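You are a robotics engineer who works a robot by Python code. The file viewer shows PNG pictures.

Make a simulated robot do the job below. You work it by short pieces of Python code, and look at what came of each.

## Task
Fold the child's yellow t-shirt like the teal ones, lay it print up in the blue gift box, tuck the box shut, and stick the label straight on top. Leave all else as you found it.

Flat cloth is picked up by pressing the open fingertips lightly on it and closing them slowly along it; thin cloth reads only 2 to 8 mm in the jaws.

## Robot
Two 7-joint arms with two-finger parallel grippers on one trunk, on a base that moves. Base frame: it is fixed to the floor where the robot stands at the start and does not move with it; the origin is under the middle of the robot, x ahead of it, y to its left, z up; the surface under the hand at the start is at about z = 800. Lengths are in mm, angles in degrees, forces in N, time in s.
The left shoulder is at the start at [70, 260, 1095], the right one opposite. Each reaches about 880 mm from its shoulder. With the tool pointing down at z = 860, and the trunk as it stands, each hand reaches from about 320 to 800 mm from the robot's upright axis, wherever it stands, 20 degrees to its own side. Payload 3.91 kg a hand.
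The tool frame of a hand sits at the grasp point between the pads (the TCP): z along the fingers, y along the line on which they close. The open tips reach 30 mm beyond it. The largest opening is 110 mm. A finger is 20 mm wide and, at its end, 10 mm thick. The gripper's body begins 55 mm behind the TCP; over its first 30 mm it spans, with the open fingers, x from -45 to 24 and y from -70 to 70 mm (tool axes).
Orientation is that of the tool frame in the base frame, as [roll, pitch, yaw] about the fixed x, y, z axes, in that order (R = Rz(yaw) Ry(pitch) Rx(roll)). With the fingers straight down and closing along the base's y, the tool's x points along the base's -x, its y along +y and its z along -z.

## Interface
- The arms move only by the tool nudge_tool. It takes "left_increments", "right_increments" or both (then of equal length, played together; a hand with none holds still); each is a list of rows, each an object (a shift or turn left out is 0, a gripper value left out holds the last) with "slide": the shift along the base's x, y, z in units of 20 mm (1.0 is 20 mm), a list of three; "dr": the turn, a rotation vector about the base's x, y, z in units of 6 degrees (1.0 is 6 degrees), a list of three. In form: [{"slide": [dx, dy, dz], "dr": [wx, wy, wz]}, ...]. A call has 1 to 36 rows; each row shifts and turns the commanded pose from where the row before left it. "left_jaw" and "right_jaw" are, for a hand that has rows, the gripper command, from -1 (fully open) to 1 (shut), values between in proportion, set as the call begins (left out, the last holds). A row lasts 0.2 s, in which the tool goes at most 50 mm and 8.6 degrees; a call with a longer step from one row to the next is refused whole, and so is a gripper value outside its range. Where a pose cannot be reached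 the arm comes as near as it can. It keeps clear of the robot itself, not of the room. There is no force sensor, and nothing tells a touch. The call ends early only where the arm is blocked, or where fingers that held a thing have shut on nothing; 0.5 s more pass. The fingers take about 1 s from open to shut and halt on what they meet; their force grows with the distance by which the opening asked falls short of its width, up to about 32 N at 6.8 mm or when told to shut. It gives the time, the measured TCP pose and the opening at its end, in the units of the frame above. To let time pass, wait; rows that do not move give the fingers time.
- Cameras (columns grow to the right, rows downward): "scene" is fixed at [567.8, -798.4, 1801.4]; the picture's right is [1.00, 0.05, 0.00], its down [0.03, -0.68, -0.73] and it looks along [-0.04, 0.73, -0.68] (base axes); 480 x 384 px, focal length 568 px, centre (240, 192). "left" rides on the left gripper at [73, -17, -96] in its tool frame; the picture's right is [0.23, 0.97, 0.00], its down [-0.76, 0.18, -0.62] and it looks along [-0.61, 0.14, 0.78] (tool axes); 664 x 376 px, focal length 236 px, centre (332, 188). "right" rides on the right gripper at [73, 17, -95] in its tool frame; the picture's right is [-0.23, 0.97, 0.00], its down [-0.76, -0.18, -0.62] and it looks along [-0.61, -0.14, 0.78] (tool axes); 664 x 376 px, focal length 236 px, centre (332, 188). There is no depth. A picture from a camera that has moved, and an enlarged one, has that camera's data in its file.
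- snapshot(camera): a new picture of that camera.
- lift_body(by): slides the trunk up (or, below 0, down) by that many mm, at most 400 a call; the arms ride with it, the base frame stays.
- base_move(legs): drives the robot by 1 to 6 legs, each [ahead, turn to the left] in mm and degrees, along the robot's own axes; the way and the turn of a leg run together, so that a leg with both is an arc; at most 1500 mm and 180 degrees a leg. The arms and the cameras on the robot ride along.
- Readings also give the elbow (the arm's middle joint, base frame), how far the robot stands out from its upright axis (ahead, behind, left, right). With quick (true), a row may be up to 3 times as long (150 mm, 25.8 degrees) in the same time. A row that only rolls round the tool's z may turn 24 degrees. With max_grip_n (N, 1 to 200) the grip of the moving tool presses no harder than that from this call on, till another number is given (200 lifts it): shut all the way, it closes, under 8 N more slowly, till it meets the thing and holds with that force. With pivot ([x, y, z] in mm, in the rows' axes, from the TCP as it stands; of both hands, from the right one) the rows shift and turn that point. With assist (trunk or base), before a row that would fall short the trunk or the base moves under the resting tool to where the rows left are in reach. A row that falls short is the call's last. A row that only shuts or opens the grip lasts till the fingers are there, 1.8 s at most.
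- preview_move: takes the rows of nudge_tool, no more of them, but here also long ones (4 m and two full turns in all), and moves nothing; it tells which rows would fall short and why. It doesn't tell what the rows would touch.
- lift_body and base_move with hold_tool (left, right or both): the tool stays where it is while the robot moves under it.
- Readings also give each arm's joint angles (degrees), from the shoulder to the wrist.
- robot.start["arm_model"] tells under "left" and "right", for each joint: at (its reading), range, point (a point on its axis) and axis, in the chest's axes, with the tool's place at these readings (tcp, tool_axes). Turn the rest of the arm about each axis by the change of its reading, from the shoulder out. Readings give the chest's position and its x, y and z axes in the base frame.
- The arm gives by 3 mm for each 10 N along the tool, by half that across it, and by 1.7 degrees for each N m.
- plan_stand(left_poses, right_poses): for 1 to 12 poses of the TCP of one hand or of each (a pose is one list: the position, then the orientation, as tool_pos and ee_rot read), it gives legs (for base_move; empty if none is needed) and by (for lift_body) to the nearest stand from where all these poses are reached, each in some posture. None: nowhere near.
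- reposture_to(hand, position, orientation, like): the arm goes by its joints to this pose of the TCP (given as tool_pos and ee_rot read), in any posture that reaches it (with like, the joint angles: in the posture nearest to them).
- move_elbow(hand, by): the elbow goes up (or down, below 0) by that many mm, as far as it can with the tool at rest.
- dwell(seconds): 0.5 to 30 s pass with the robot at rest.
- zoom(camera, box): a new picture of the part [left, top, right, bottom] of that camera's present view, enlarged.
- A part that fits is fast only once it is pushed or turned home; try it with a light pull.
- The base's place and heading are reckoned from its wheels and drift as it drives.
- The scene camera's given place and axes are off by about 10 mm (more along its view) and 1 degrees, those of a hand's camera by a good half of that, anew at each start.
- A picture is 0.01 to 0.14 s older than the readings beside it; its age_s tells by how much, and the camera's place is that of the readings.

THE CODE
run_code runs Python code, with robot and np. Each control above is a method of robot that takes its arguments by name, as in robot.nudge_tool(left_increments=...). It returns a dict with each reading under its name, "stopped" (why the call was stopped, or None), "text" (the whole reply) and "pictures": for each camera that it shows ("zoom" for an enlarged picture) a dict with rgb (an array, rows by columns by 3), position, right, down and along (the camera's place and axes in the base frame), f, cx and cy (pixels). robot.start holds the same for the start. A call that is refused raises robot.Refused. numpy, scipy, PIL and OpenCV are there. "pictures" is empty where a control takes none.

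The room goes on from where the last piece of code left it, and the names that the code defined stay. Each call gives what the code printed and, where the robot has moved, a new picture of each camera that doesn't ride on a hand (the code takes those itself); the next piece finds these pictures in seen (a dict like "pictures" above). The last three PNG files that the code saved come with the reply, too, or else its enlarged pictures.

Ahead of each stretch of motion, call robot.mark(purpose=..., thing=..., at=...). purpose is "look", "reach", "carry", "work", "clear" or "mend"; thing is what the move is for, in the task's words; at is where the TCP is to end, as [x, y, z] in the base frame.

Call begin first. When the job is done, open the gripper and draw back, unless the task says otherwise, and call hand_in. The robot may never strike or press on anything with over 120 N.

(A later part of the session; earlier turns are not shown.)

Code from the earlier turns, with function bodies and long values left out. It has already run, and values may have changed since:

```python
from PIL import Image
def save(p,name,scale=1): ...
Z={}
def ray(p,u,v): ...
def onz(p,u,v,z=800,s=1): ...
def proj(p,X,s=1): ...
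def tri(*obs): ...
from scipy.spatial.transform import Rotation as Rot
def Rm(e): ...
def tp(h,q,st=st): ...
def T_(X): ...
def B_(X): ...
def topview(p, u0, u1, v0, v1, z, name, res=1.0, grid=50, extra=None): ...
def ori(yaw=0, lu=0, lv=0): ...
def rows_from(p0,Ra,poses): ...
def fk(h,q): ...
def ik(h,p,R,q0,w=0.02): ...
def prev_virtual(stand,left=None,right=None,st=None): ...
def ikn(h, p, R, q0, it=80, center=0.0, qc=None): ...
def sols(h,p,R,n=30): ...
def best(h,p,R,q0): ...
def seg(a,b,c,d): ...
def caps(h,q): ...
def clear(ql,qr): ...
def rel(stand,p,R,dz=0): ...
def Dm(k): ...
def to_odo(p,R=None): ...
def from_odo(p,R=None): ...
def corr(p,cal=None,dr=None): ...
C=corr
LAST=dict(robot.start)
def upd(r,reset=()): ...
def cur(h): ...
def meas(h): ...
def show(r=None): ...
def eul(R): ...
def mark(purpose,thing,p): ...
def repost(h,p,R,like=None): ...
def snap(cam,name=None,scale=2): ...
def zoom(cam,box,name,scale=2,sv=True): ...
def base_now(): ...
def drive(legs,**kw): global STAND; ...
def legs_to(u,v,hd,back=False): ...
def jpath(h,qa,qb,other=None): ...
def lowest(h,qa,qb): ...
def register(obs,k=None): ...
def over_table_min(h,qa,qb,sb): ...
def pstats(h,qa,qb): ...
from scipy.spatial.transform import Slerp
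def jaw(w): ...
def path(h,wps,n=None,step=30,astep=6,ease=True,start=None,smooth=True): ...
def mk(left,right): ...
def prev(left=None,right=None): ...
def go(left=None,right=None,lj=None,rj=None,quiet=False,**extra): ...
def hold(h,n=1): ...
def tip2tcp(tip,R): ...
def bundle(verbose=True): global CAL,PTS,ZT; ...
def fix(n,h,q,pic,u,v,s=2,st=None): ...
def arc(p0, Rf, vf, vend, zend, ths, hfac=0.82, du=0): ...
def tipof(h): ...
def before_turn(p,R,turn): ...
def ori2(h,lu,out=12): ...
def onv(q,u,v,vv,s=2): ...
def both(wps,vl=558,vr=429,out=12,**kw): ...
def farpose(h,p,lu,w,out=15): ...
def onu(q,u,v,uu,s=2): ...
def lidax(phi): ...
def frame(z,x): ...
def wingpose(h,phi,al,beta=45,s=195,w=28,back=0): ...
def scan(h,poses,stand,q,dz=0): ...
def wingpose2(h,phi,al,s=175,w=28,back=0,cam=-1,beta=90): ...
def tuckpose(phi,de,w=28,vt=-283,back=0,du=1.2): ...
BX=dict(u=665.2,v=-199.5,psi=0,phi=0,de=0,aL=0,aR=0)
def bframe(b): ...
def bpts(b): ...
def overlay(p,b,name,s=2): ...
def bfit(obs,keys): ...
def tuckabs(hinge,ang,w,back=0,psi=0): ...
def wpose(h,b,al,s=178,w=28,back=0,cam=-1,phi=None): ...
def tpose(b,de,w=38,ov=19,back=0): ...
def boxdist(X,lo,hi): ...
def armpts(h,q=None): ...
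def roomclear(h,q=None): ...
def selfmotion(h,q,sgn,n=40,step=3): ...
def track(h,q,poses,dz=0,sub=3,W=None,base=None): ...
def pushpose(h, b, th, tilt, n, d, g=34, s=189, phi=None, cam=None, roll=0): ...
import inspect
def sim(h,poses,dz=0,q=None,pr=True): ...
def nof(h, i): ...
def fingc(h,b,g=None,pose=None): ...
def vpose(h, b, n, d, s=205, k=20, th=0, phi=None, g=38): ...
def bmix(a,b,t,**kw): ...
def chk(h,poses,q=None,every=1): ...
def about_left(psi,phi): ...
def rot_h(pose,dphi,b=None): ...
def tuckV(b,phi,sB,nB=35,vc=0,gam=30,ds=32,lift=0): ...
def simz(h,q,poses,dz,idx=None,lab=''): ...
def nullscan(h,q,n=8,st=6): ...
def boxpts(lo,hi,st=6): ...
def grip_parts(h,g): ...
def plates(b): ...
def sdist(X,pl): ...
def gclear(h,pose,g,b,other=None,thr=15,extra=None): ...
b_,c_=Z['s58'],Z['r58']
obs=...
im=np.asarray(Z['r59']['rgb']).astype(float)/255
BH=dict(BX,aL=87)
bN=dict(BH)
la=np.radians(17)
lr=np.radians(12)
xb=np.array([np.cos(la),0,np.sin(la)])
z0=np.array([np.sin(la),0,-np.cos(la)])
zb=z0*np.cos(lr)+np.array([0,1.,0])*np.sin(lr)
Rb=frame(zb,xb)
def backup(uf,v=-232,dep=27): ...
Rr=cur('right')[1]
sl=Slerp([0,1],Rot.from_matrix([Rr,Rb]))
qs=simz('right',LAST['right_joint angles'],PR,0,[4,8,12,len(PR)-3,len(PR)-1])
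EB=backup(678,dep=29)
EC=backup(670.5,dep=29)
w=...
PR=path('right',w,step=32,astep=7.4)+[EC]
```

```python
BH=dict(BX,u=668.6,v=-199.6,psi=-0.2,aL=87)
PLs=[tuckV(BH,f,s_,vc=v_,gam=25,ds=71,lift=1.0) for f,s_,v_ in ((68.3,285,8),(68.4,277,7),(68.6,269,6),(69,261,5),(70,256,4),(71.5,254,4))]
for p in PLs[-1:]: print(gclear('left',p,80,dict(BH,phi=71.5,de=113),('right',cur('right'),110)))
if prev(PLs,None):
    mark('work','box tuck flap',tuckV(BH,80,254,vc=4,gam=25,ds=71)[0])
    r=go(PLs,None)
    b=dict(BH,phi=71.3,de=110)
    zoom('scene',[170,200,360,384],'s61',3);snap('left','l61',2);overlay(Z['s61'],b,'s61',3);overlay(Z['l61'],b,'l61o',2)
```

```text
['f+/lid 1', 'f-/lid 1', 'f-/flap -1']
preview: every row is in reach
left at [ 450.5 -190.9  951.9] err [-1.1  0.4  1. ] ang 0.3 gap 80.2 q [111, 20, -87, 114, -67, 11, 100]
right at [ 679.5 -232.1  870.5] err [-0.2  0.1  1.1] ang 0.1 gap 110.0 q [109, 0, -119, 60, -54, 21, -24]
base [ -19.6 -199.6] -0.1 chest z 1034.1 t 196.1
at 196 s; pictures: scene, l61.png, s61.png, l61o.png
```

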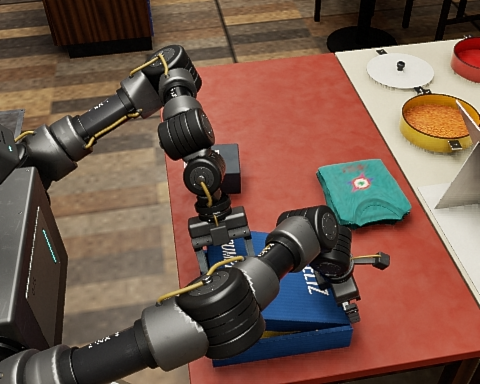

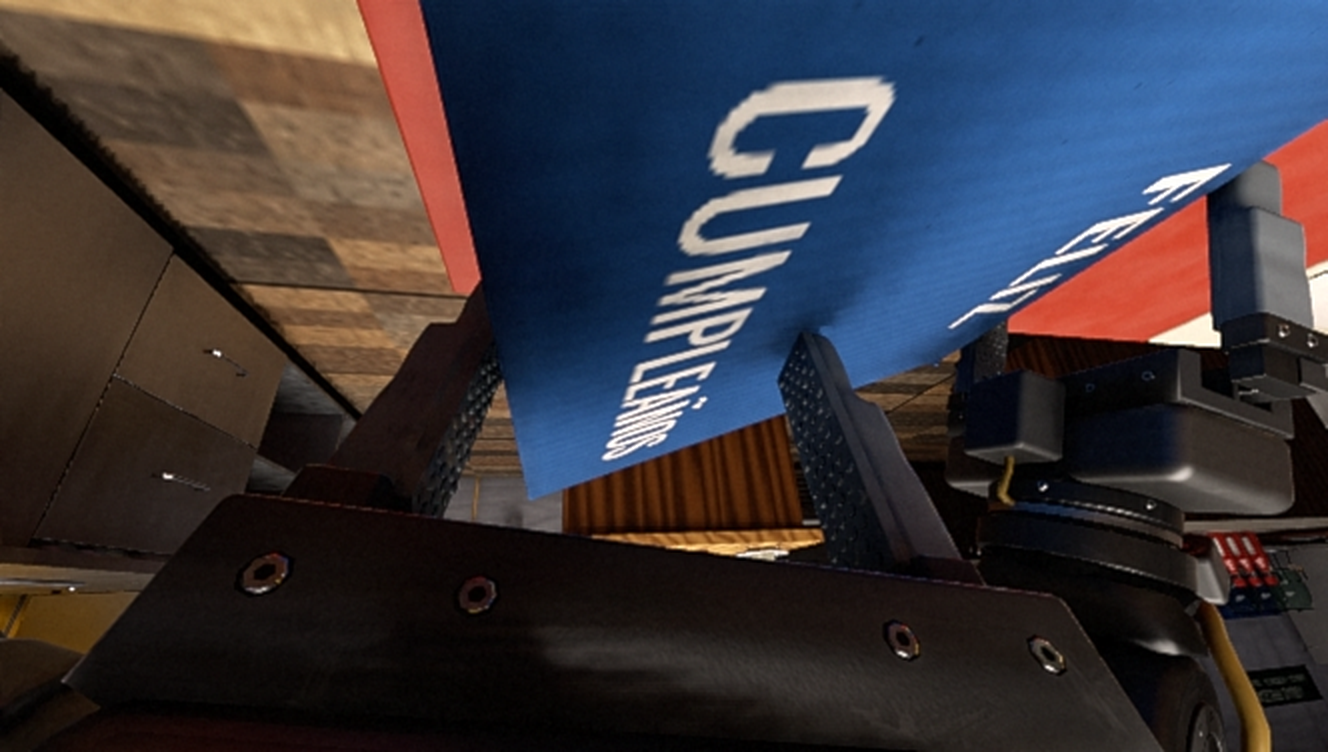

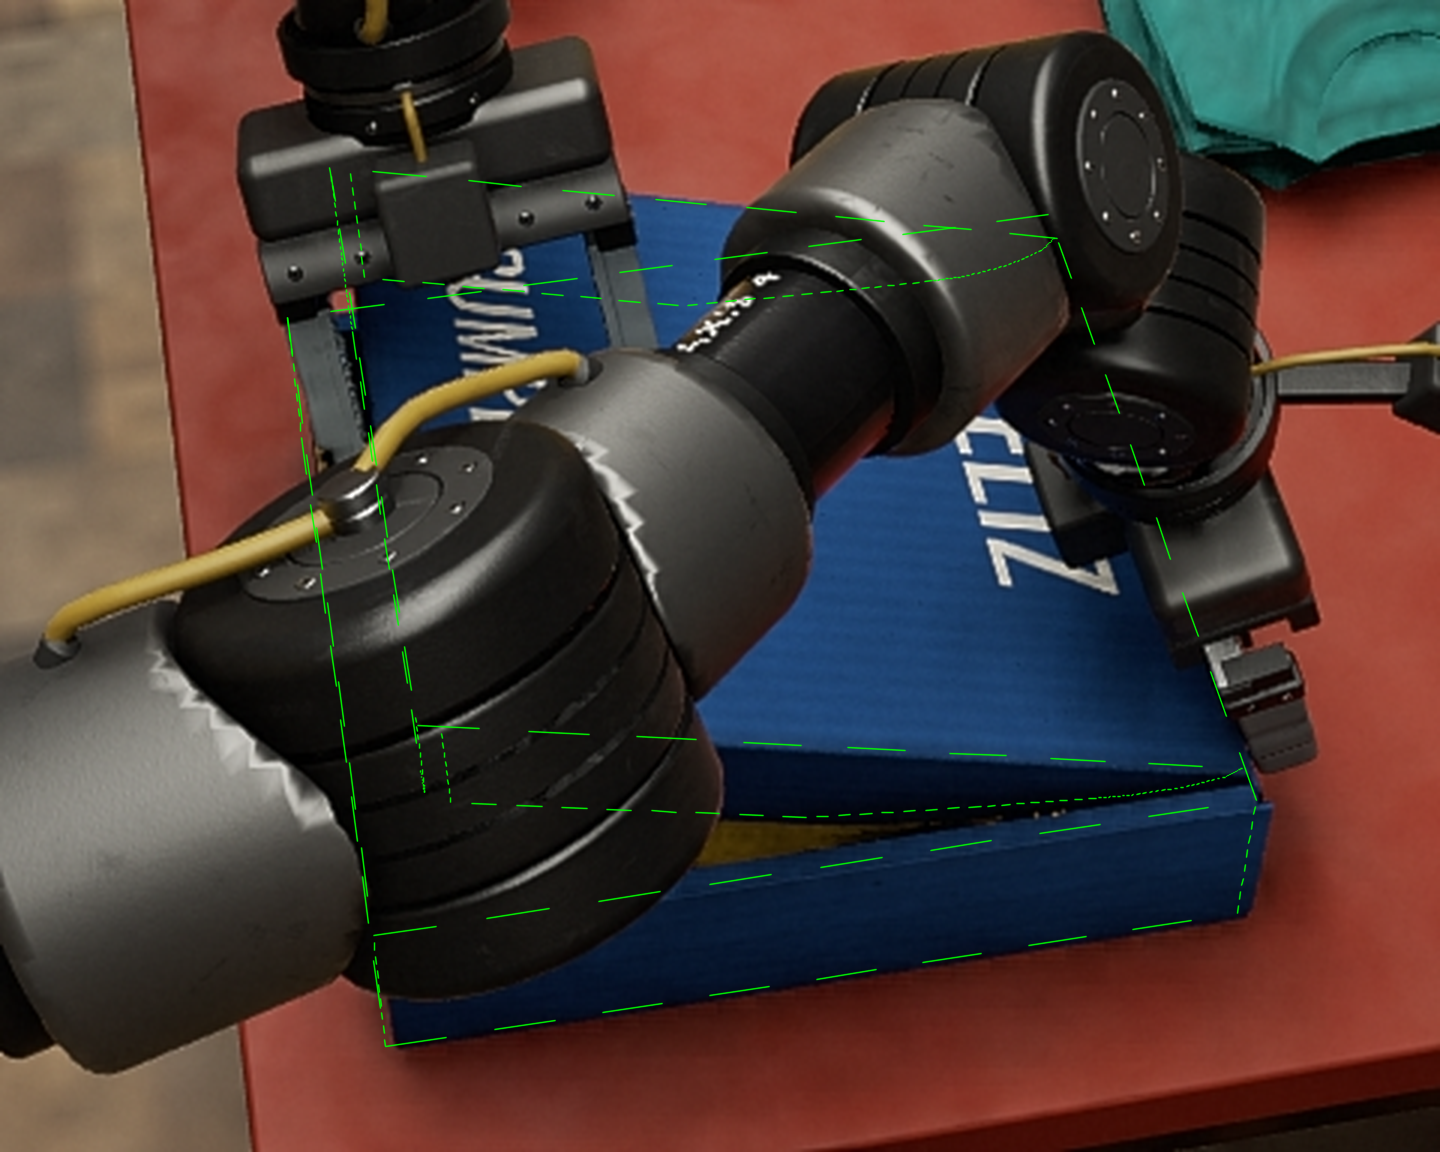

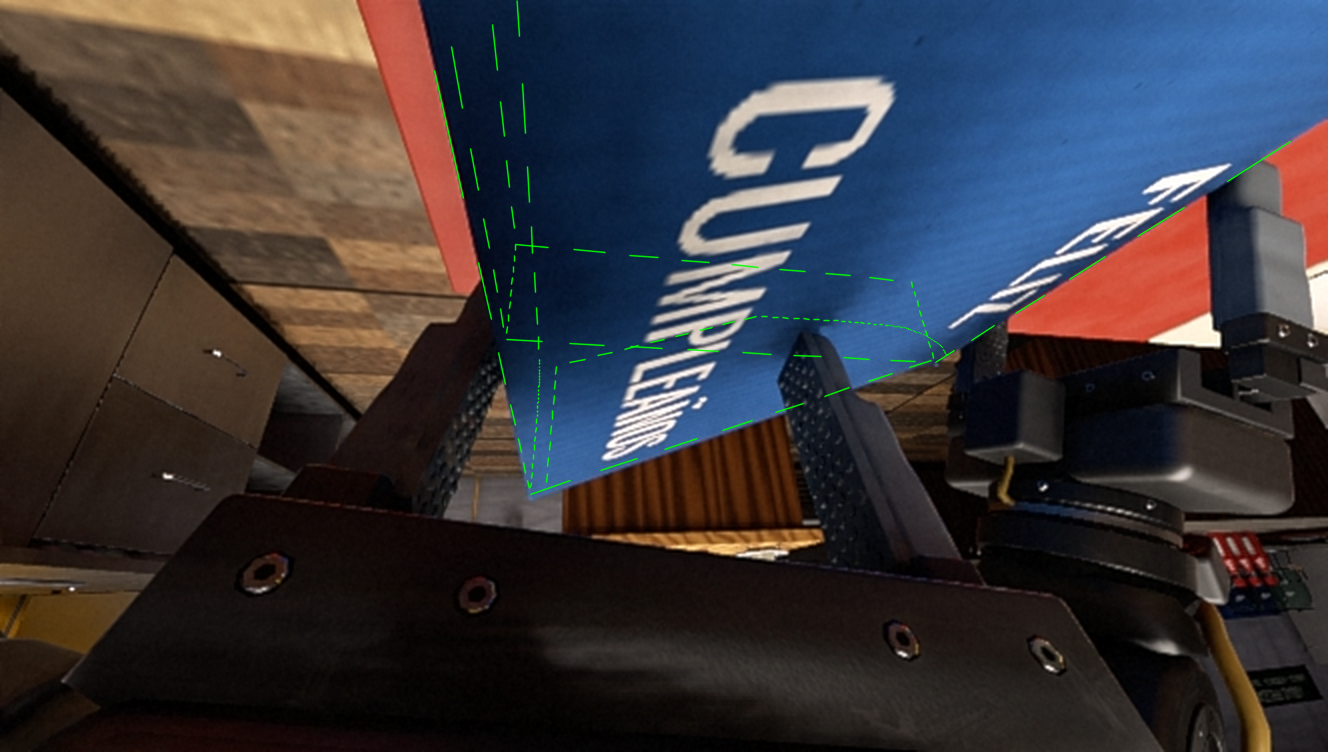

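```python
B3=dict(BH,u=670.3)
seq=[(73,254),(75.5,254),(77.8,254),(79.3,254),(80,255),(80,262),(79.8,273),(79.7,283)]
PLs=[tuckV(BH,f,s_,vc=4,gam=25,ds=71,lift=1.0) for f,s_ in seq]
for (f,s_),p in zip(seq,PLs): print(f,s_,[c for c in gclear('left',p,80,dict(B3,phi=f,de=108),thr=20) if 'front' in c or 'body' in c or 'cam' in c or 'table' in c])
```

```text
73 254 []
75.5 254 []
77.8 254 ['f-/front 18']
79.3 254 ['f-/front 11']
80 255 ['f-/front 8']
80 262 ['f-/front 9']
79.8 273 ['f-/front 15']
79.7 283 []
at 196 s; pictures: none, as the robot has not moved
```

```python
seq=[(73.5,254),(76,254),(78.3,254),(80,254),(80.7,255),(80.6,263),(80.4,274),(80.3,283)]
PLs=[tuckV(BH,f,s_,vc=4,gam=25,ds=71,lift=1.0) for f,s_ in seq]
if prev(PLs,None):
    r=go(PLs,None)
    b=dict(B3,phi=80,de=97)
    zoom('scene',[170,200,360,384],'s62',3);snap('left','l62',2);overlay(Z['s62'],b,'s62',3);overlay(Z['l62'],b,'l62o',2)
```

```text
preview: every row is in reach
left at [ 412.8 -190.8  921.3] err [ 0.2  0.2 -0.3] ang 0.2 gap 79.8 q [111, 18, -89, 129, -66, -5, 110]
right at [ 679.5 -232.   869.5] err [-0.2  0.2  0.1] ang 0.1 gap 110.0 q [110, 0, -120, 60, -53, 22, -23]
base [ -19.6 -199.6] -0.1 chest z 1034.4 t 198.2
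at 198 s; pictures: scene, l62.png, s62.png, l62o.png
```

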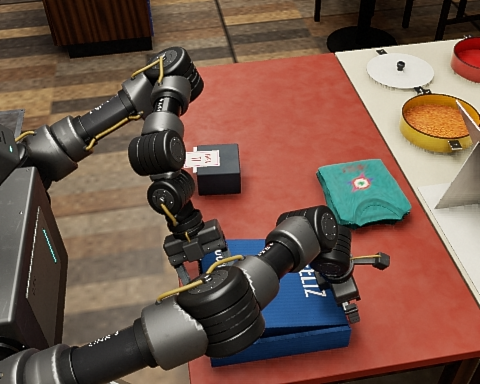

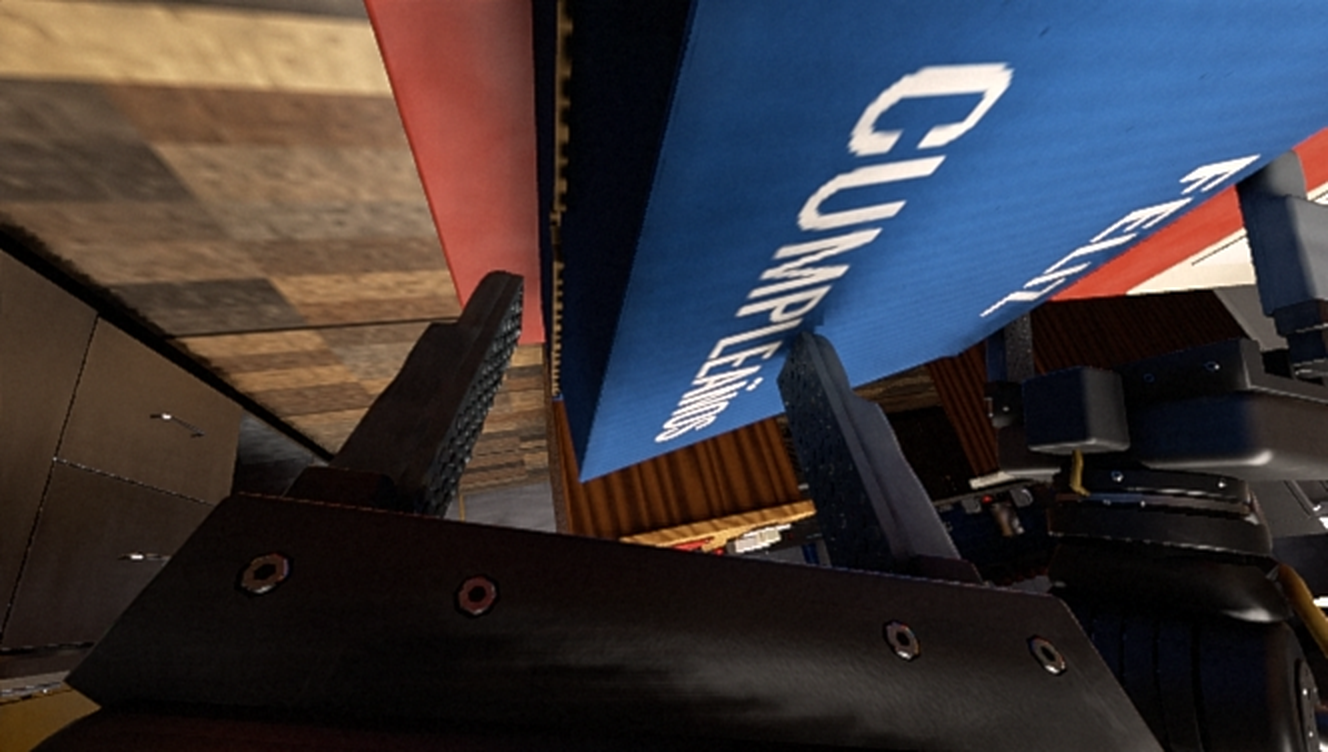

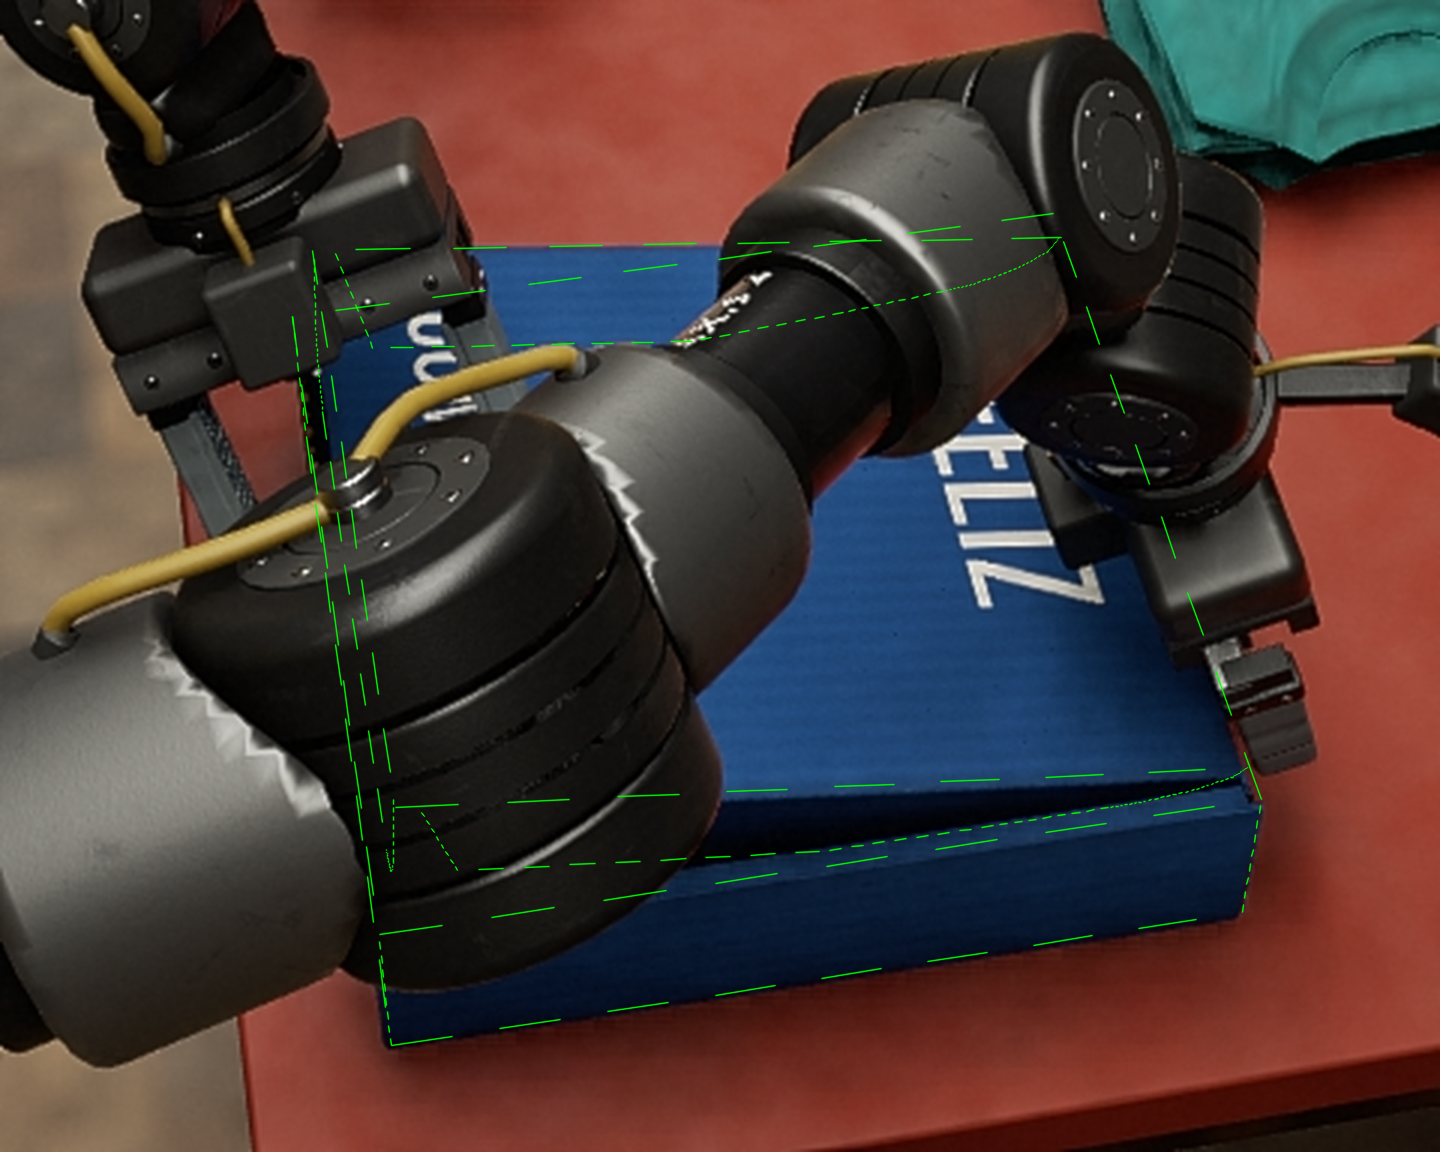

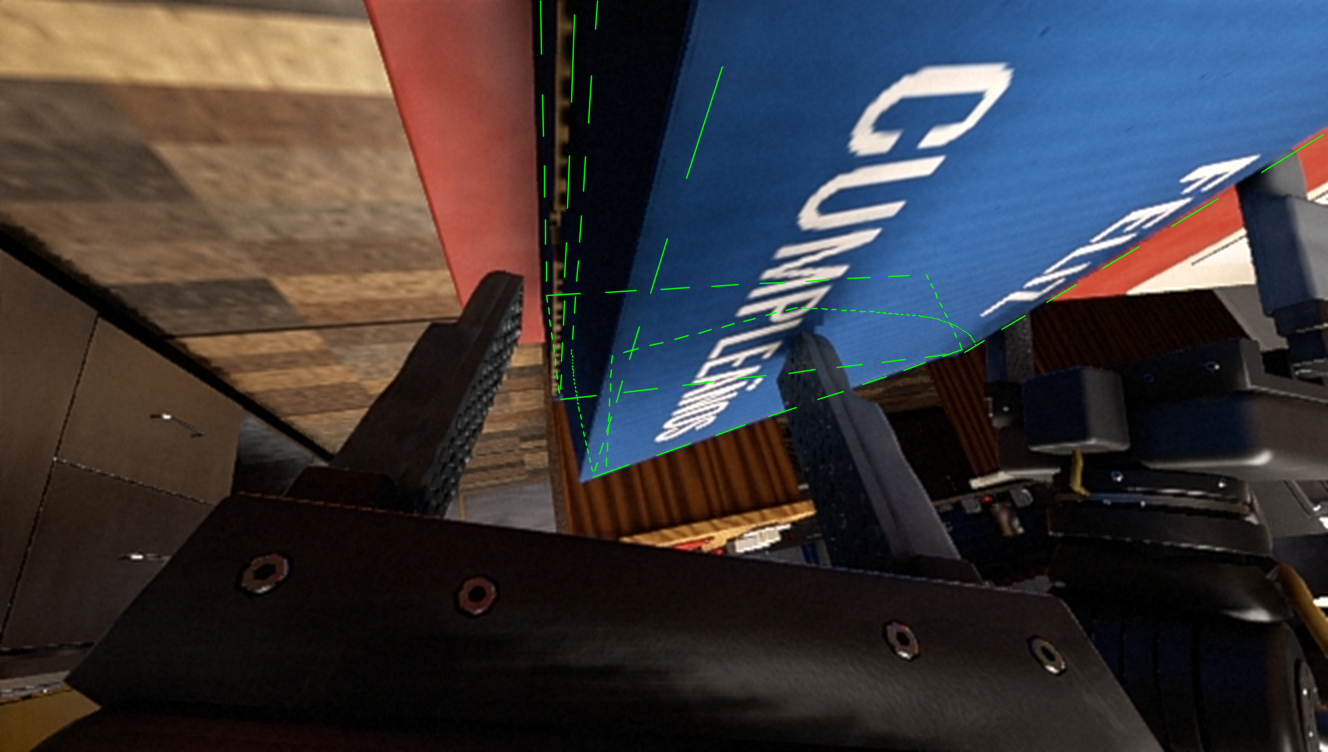

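```python
p0,Rl_=cur('left');Aoff=Rl_@[10,40,30];A0=p0+Aoff;print('A',np.round(A0,1),'B',np.round(p0+Rl_@[10,-40,30],1))
Hh=np.array([667.,0,865.5]);rad=np.hypot(A0[0]-Hh[0],A0[2]-Hh[2])
zs=[A0[2]-7,A0[2]-16,A0[2]-25,A0[2]-32,866.5,864.5,864.5]
PLs=[(np.array([Hh[0]-np.sqrt(rad**2-(z-Hh[2])**2),A0[1],z])-Aoff,Rl_) for z in zs]
print([np.round(p[0]+Aoff,1) for p in PLs]);print(gclear('left',PLs[-1],80,dict(BH,u=666.5,phi=90,de=90),thr=25))
if prev(PLs,None):
    mark('work','box lid',PLs[-1][0])
    r=go(PLs,None)
    b=dict(BH,u=666.5,phi=90,de=90)
    zoom('scene',[170,200,360,384],'s63',3);snap('left','l63',2);snap('right','r63',2)
```

```text
A [ 460.1 -194.9  903.7] B [ 383.9 -194.6  879.6]
[array([ 459. , -194.9,  896.7]), array([ 457.8, -194.9,  887.7]), array([ 457.1, -194.9,  878.7]), array([ 456.7, -194.9,  871.7]), array([ 456.7, -194.9,  866.5]), array([ 456.7, -194.9,  864.5]), array([ 456.7, -194.9,  864.5])]
['f+/lid -1', 'f-/lid 23', 'f-/flap 16', 'f-/front 13']
preview: every row is in reach
left at [ 408.8 -190.7  882.8] err [-0.3  0.4  0.4] ang 0.4 gap 79.8 q [107, 18, -91, 131, -66, -11, 110]
right at [ 679.3 -232.   869.8] err [-0.4  0.2  0.4] ang 0.1 gap 110.0 q [110, 0, -120, 60, -53, 22, -23]
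base [ -19.6 -199.6] -0.1 chest z 1034.4 t 199.7
at 200 s; pictures: scene, s63.png, l63.png, r63.png
```

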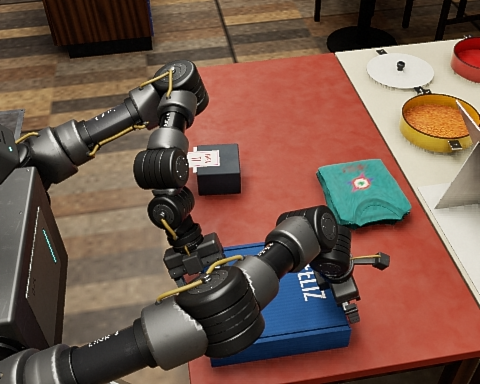

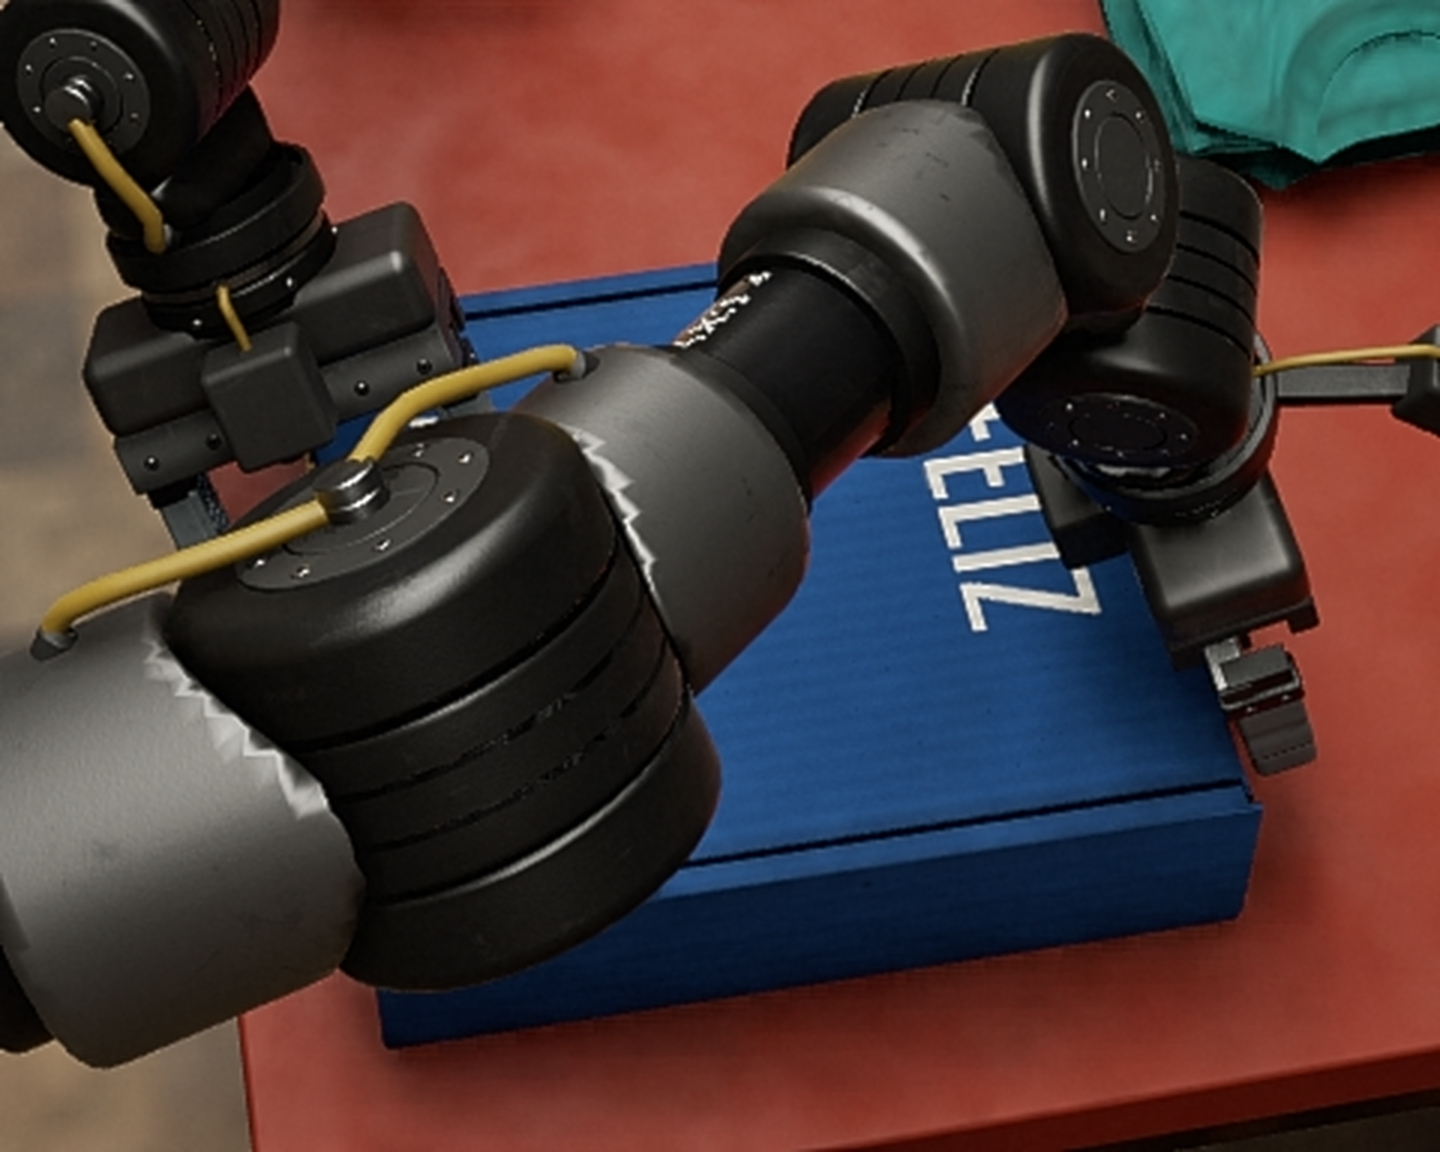

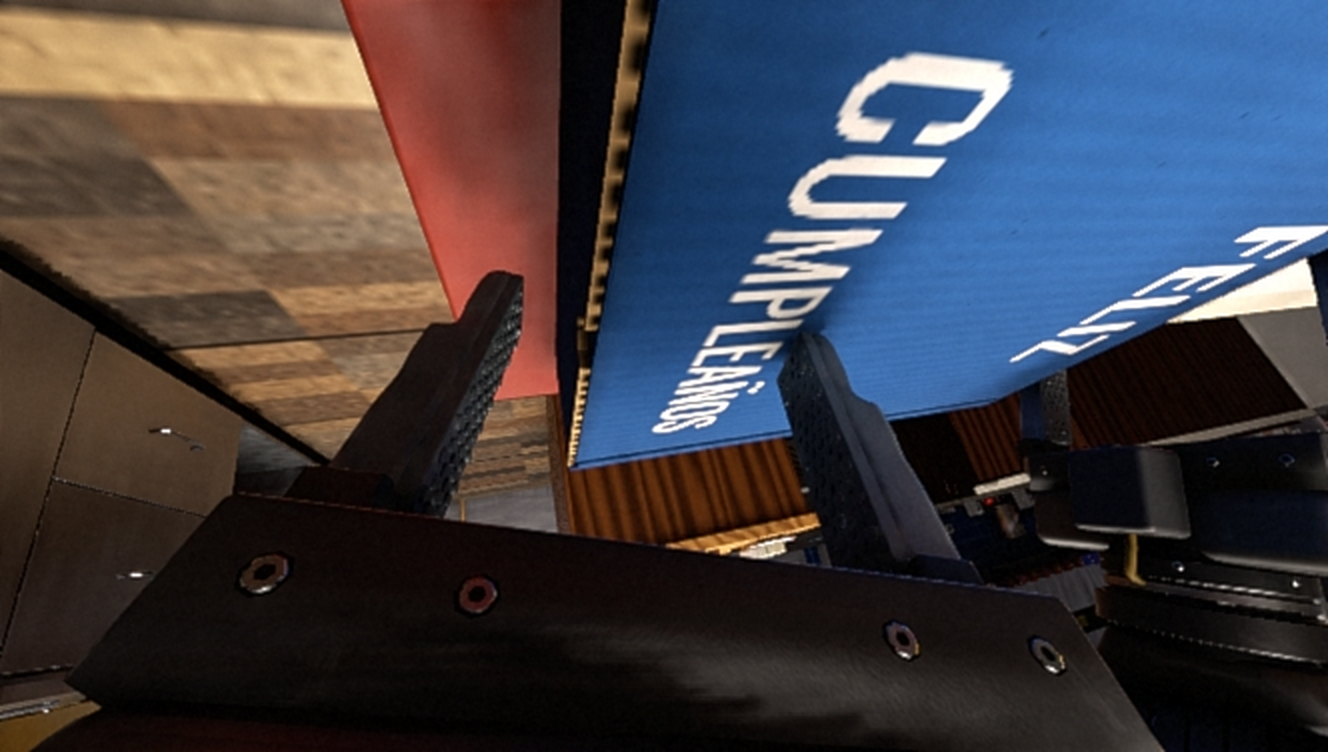

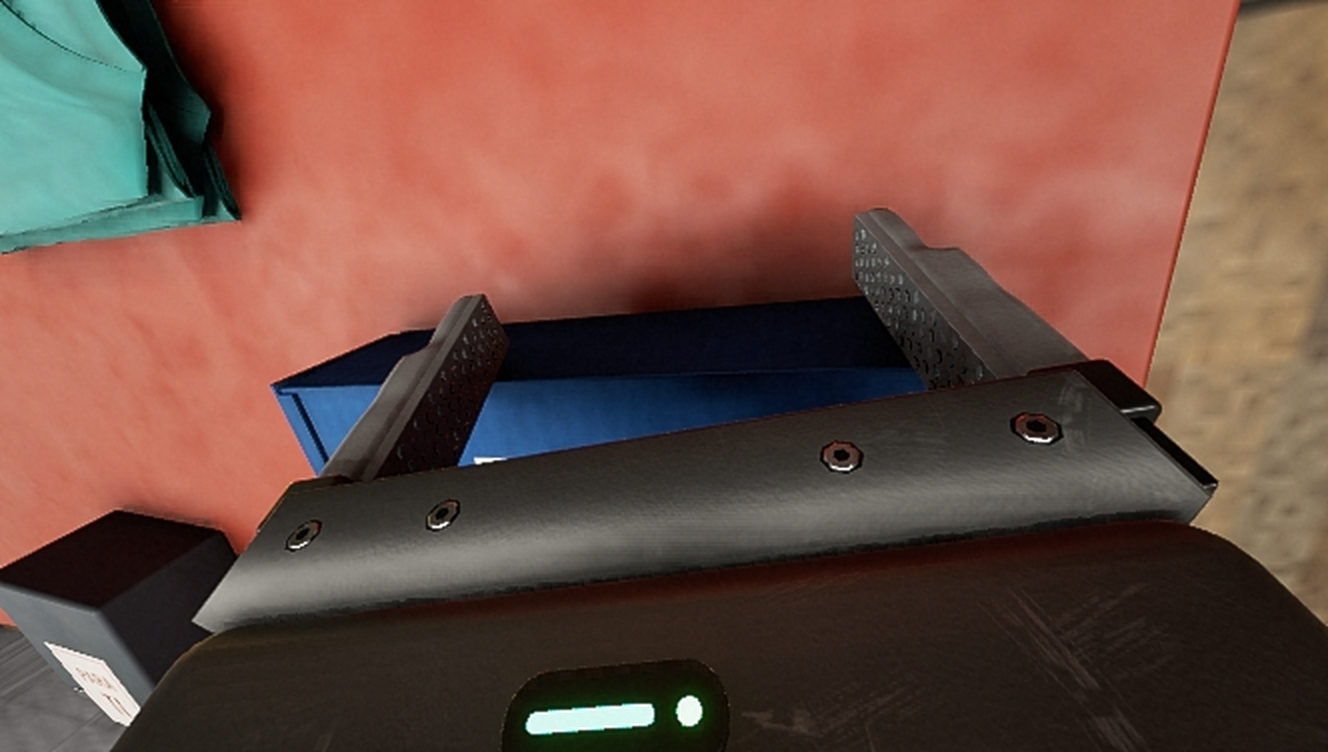

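```python
def hpose(tip,yaw,tau,cam=1):
    a=np.radians(yaw);t=np.radians(tau);z=np.array([np.cos(a)*np.cos(t),np.sin(a)*np.cos(t),-np.sin(t)]);x=cam*np.array([-np.sin(a),np.cos(a),0])
    return np.array(tip,float)-z*30,frame(z,x)
def ppose(tip,lu,lr):
    la=np.radians(lu);l2=np.radians(lr);x=np.array([np.cos(la),0,np.sin(la)]);z=np.array([np.sin(la),0,-np.cos(la)])*np.cos(l2)+np.array([0,1.,0])*np.sin(l2)
    return np.array(tip,float)-z*30,frame(z,x)
G0=hpose([380,228,874.5],-6.5,0);G1=hpose([416,224,874.5],-6.5,0);G2=hpose([405,225,915],-6.5,15);G3=hpose([500,-200,898],0,27)
RPp=ppose([568,-200,867],20,20)
ql=np.array(LAST['left_joint angles']);qr=np.array(LAST['right_joint angles']);czn=LAST['chest position'][2]-1094.6
seeds=[ql,np.array([20,40,-30,120,-40,-60,60.]),np.array([0,20,0,110,0,-30,90.]),np.array([60,50,-80,120,-40,-50,60.])]
for bu in (-100,-150,-200,-250):
  for bv in (-200,-100):
    for cz in (-60,40):
        b=(bu,bv,0);out=[]
        for P_ in (G0,G1,G3):
            pt,Rt=rel(b,P_[0],P_[1],cz);c=[best('left',pt,Rt,s_) for s_ in seeds];c=[x for x in c if x[2]<.5]
            x=max(c,key=lambda x:x[1]) if c else None
            out.append('--' if x is None else '%d %s'%(x[1],np.round(x[0]).astype(int).tolist()))
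        pt,Rt=rel(b,RPp[0],RPp[1],cz);x=best('right',pt,Rt,qr)
        print(bu,bv,cz,out,'R %d e%.1f'%(x[1],x[2]))
```

```text
-100 -200 -60 ['6 [-18, 87, -35, 138, 58, -21, -42]', '10 [-21, 77, -15, 133, 37, -25, -37]', '7 [124, -15, -125, 112, -76, -35, 131]'] R 31 e0.0
-100 -200 40 ['19 [10, 77, -73, 124, 64, -12, -44]', '23 [11, 74, -66, 120, 56, -15, -41]', '16 [62, 12, -83, 111, 0, -99, -7]'] R 32 e0.0
-100 -100 -60 ['-2 [-16, 36, 4, 146, 0, -40, -55]', '2 [-8, 34, 1, 142, -3, -41, -54]', '8 [65, -6, -71, 100, 0, -106, -18]'] R 34 e0.0
-100 -100 40 ['10 [-14, -2, 32, 133, -41, -20, -66]', '15 [3, 56, -52, 129, 51, -23, -63]', '16 [63, -3, -85, 96, 0, -99, -5]'] R 36 e0.0
-150 -200 -60 ['13 [-6, 81, -32, 131, 41, -25, -35]', '18 [27, 80, -62, 126, 40, -27, -31]', '15 [60, 6, -61, 106, 0, -99, -29]'] R 26 e0.0
-150 -200 40 ['25 [10, 73, -61, 118, 52, -15, -39]', '30 [30, 71, -80, 113, 53, -18, -35]', '23 [58, 7, -63, 99, -55, -91, 28]'] R 27 e0.0
-150 -100 -60 ['4 [-6, 36, 0, 139, -3, -41, -53]', '10 [1, 34, -3, 134, -4, -41, -53]', '16 [66, -6, -71, 91, 9, -98, -27]'] R 33 e0.0
-150 -100 40 ['17 [26, 61, -83, 126, 66, -24, -59]', '23 [31, 59, -82, 121, 61, -27, -54]', '19 [64, -3, -82, 87, 0, -90, -8]'] R 36 e0.0
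-200 -200 -60 ['20 [25, 78, -58, 123, 36, -26, -29]', '27 [15, 16, 35, 117, -53, -30, -50]', '23 [60, 4, -58, 96, 0, -91, -32]'] R 16 e0.0
-200 -200 40 ['32 [31, 71, -80, 111, 51, -18, -33]', '38 [36, 67, -79, 106, 46, -18, -30]', '32 [62, 9, -73, 92, -12, -82, -5]'] R 16 e0.0
-200 -100 -60 ['12 [26, 62, -57, 131, 41, -40, -51]', '18 [32, 60, -58, 125, 36, -40, -45]', '8 [98, -14, -96, 69, -75, -52, 78]'] R 30 e0.0
-200 -100 40 ['25 [33, 59, -82, 119, 59, -27, -51]', '31 [36, 56, -81, 113, 53, -29, -46]', '17 [65, -5, -78, 76, -9, -82, -3]'] R 31 e0.0
-250 -200 -60 ['29 [15, 18, 31, 114, -49, -29, -51]', '34 [31, 66, -48, 109, 18, -24, -26]', '26 [75, 3, -60, 79, -58, -75, 26]'] R -4502315285975771 e2.8
-250 -200 40 ['40 [36, 66, -77, 103, 43, -17, -28]', '46 [38, 62, -74, 97, 37, -17, -27]', '30 [68, 7, -75, 80, -22, -73, 6]'] R -20942724038911444 e4.0
-250 -100 -60 ['21 [27, 57, -47, 123, 27, -39, -44]', '27 [29, 51, -42, 116, 18, -37, -43]', '13 [73, -9, -63, 67, -26, -78, -1]'] R 0 e0.0
-250 -100 40 ['33 [38, 56, -80, 110, 50, -28, -43]', '39 [40, 53, -77, 104, 44, -28, -39]', '15 [69, -8, -78, 63, -13, -71, 0]'] R -1 e0.0
at 200 s; pictures: none, as the robot has not moved
```

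```python
for px in ((10,262),(160,352),(320,462)): print(np.round(T_(onz(C(Z['l63']),px[0],px[1],0,2))))
```

```text
[ -685. -1189.     0.]
[ -673. -1616.     0.]
[ -729. -2854.     0.]
at 200 s; pictures: none, as the robot has not moved
```

```python
mark('clear','blue gift box',cur('left')[0]+[0,0,100])
r=robot.lift_body(by=100);upd(r,('left','right'));print(r['stopped']);show(r)
zoom('scene',[170,200,360,384],'s64',3);snap('left','l64',2);snap('right','r64',2)
```

```text
None
left at [ 409.9 -190.9  982.1] err [0. 0. 0.] ang 0.0 gap 79.8 q [107, 18, -91, 130, -66, -11, 110]
right at [ 680.  -231.9  968.7] err [0. 0. 0.] ang 0.0 gap 110.0 q [110, 0, -121, 60, -52, 22, -22]
base [ -19.6 -199.6] -0.1 chest z 1133.8 t 201.5
at 202 s; pictures: scene, s64.png, l64.png, r64.png
```

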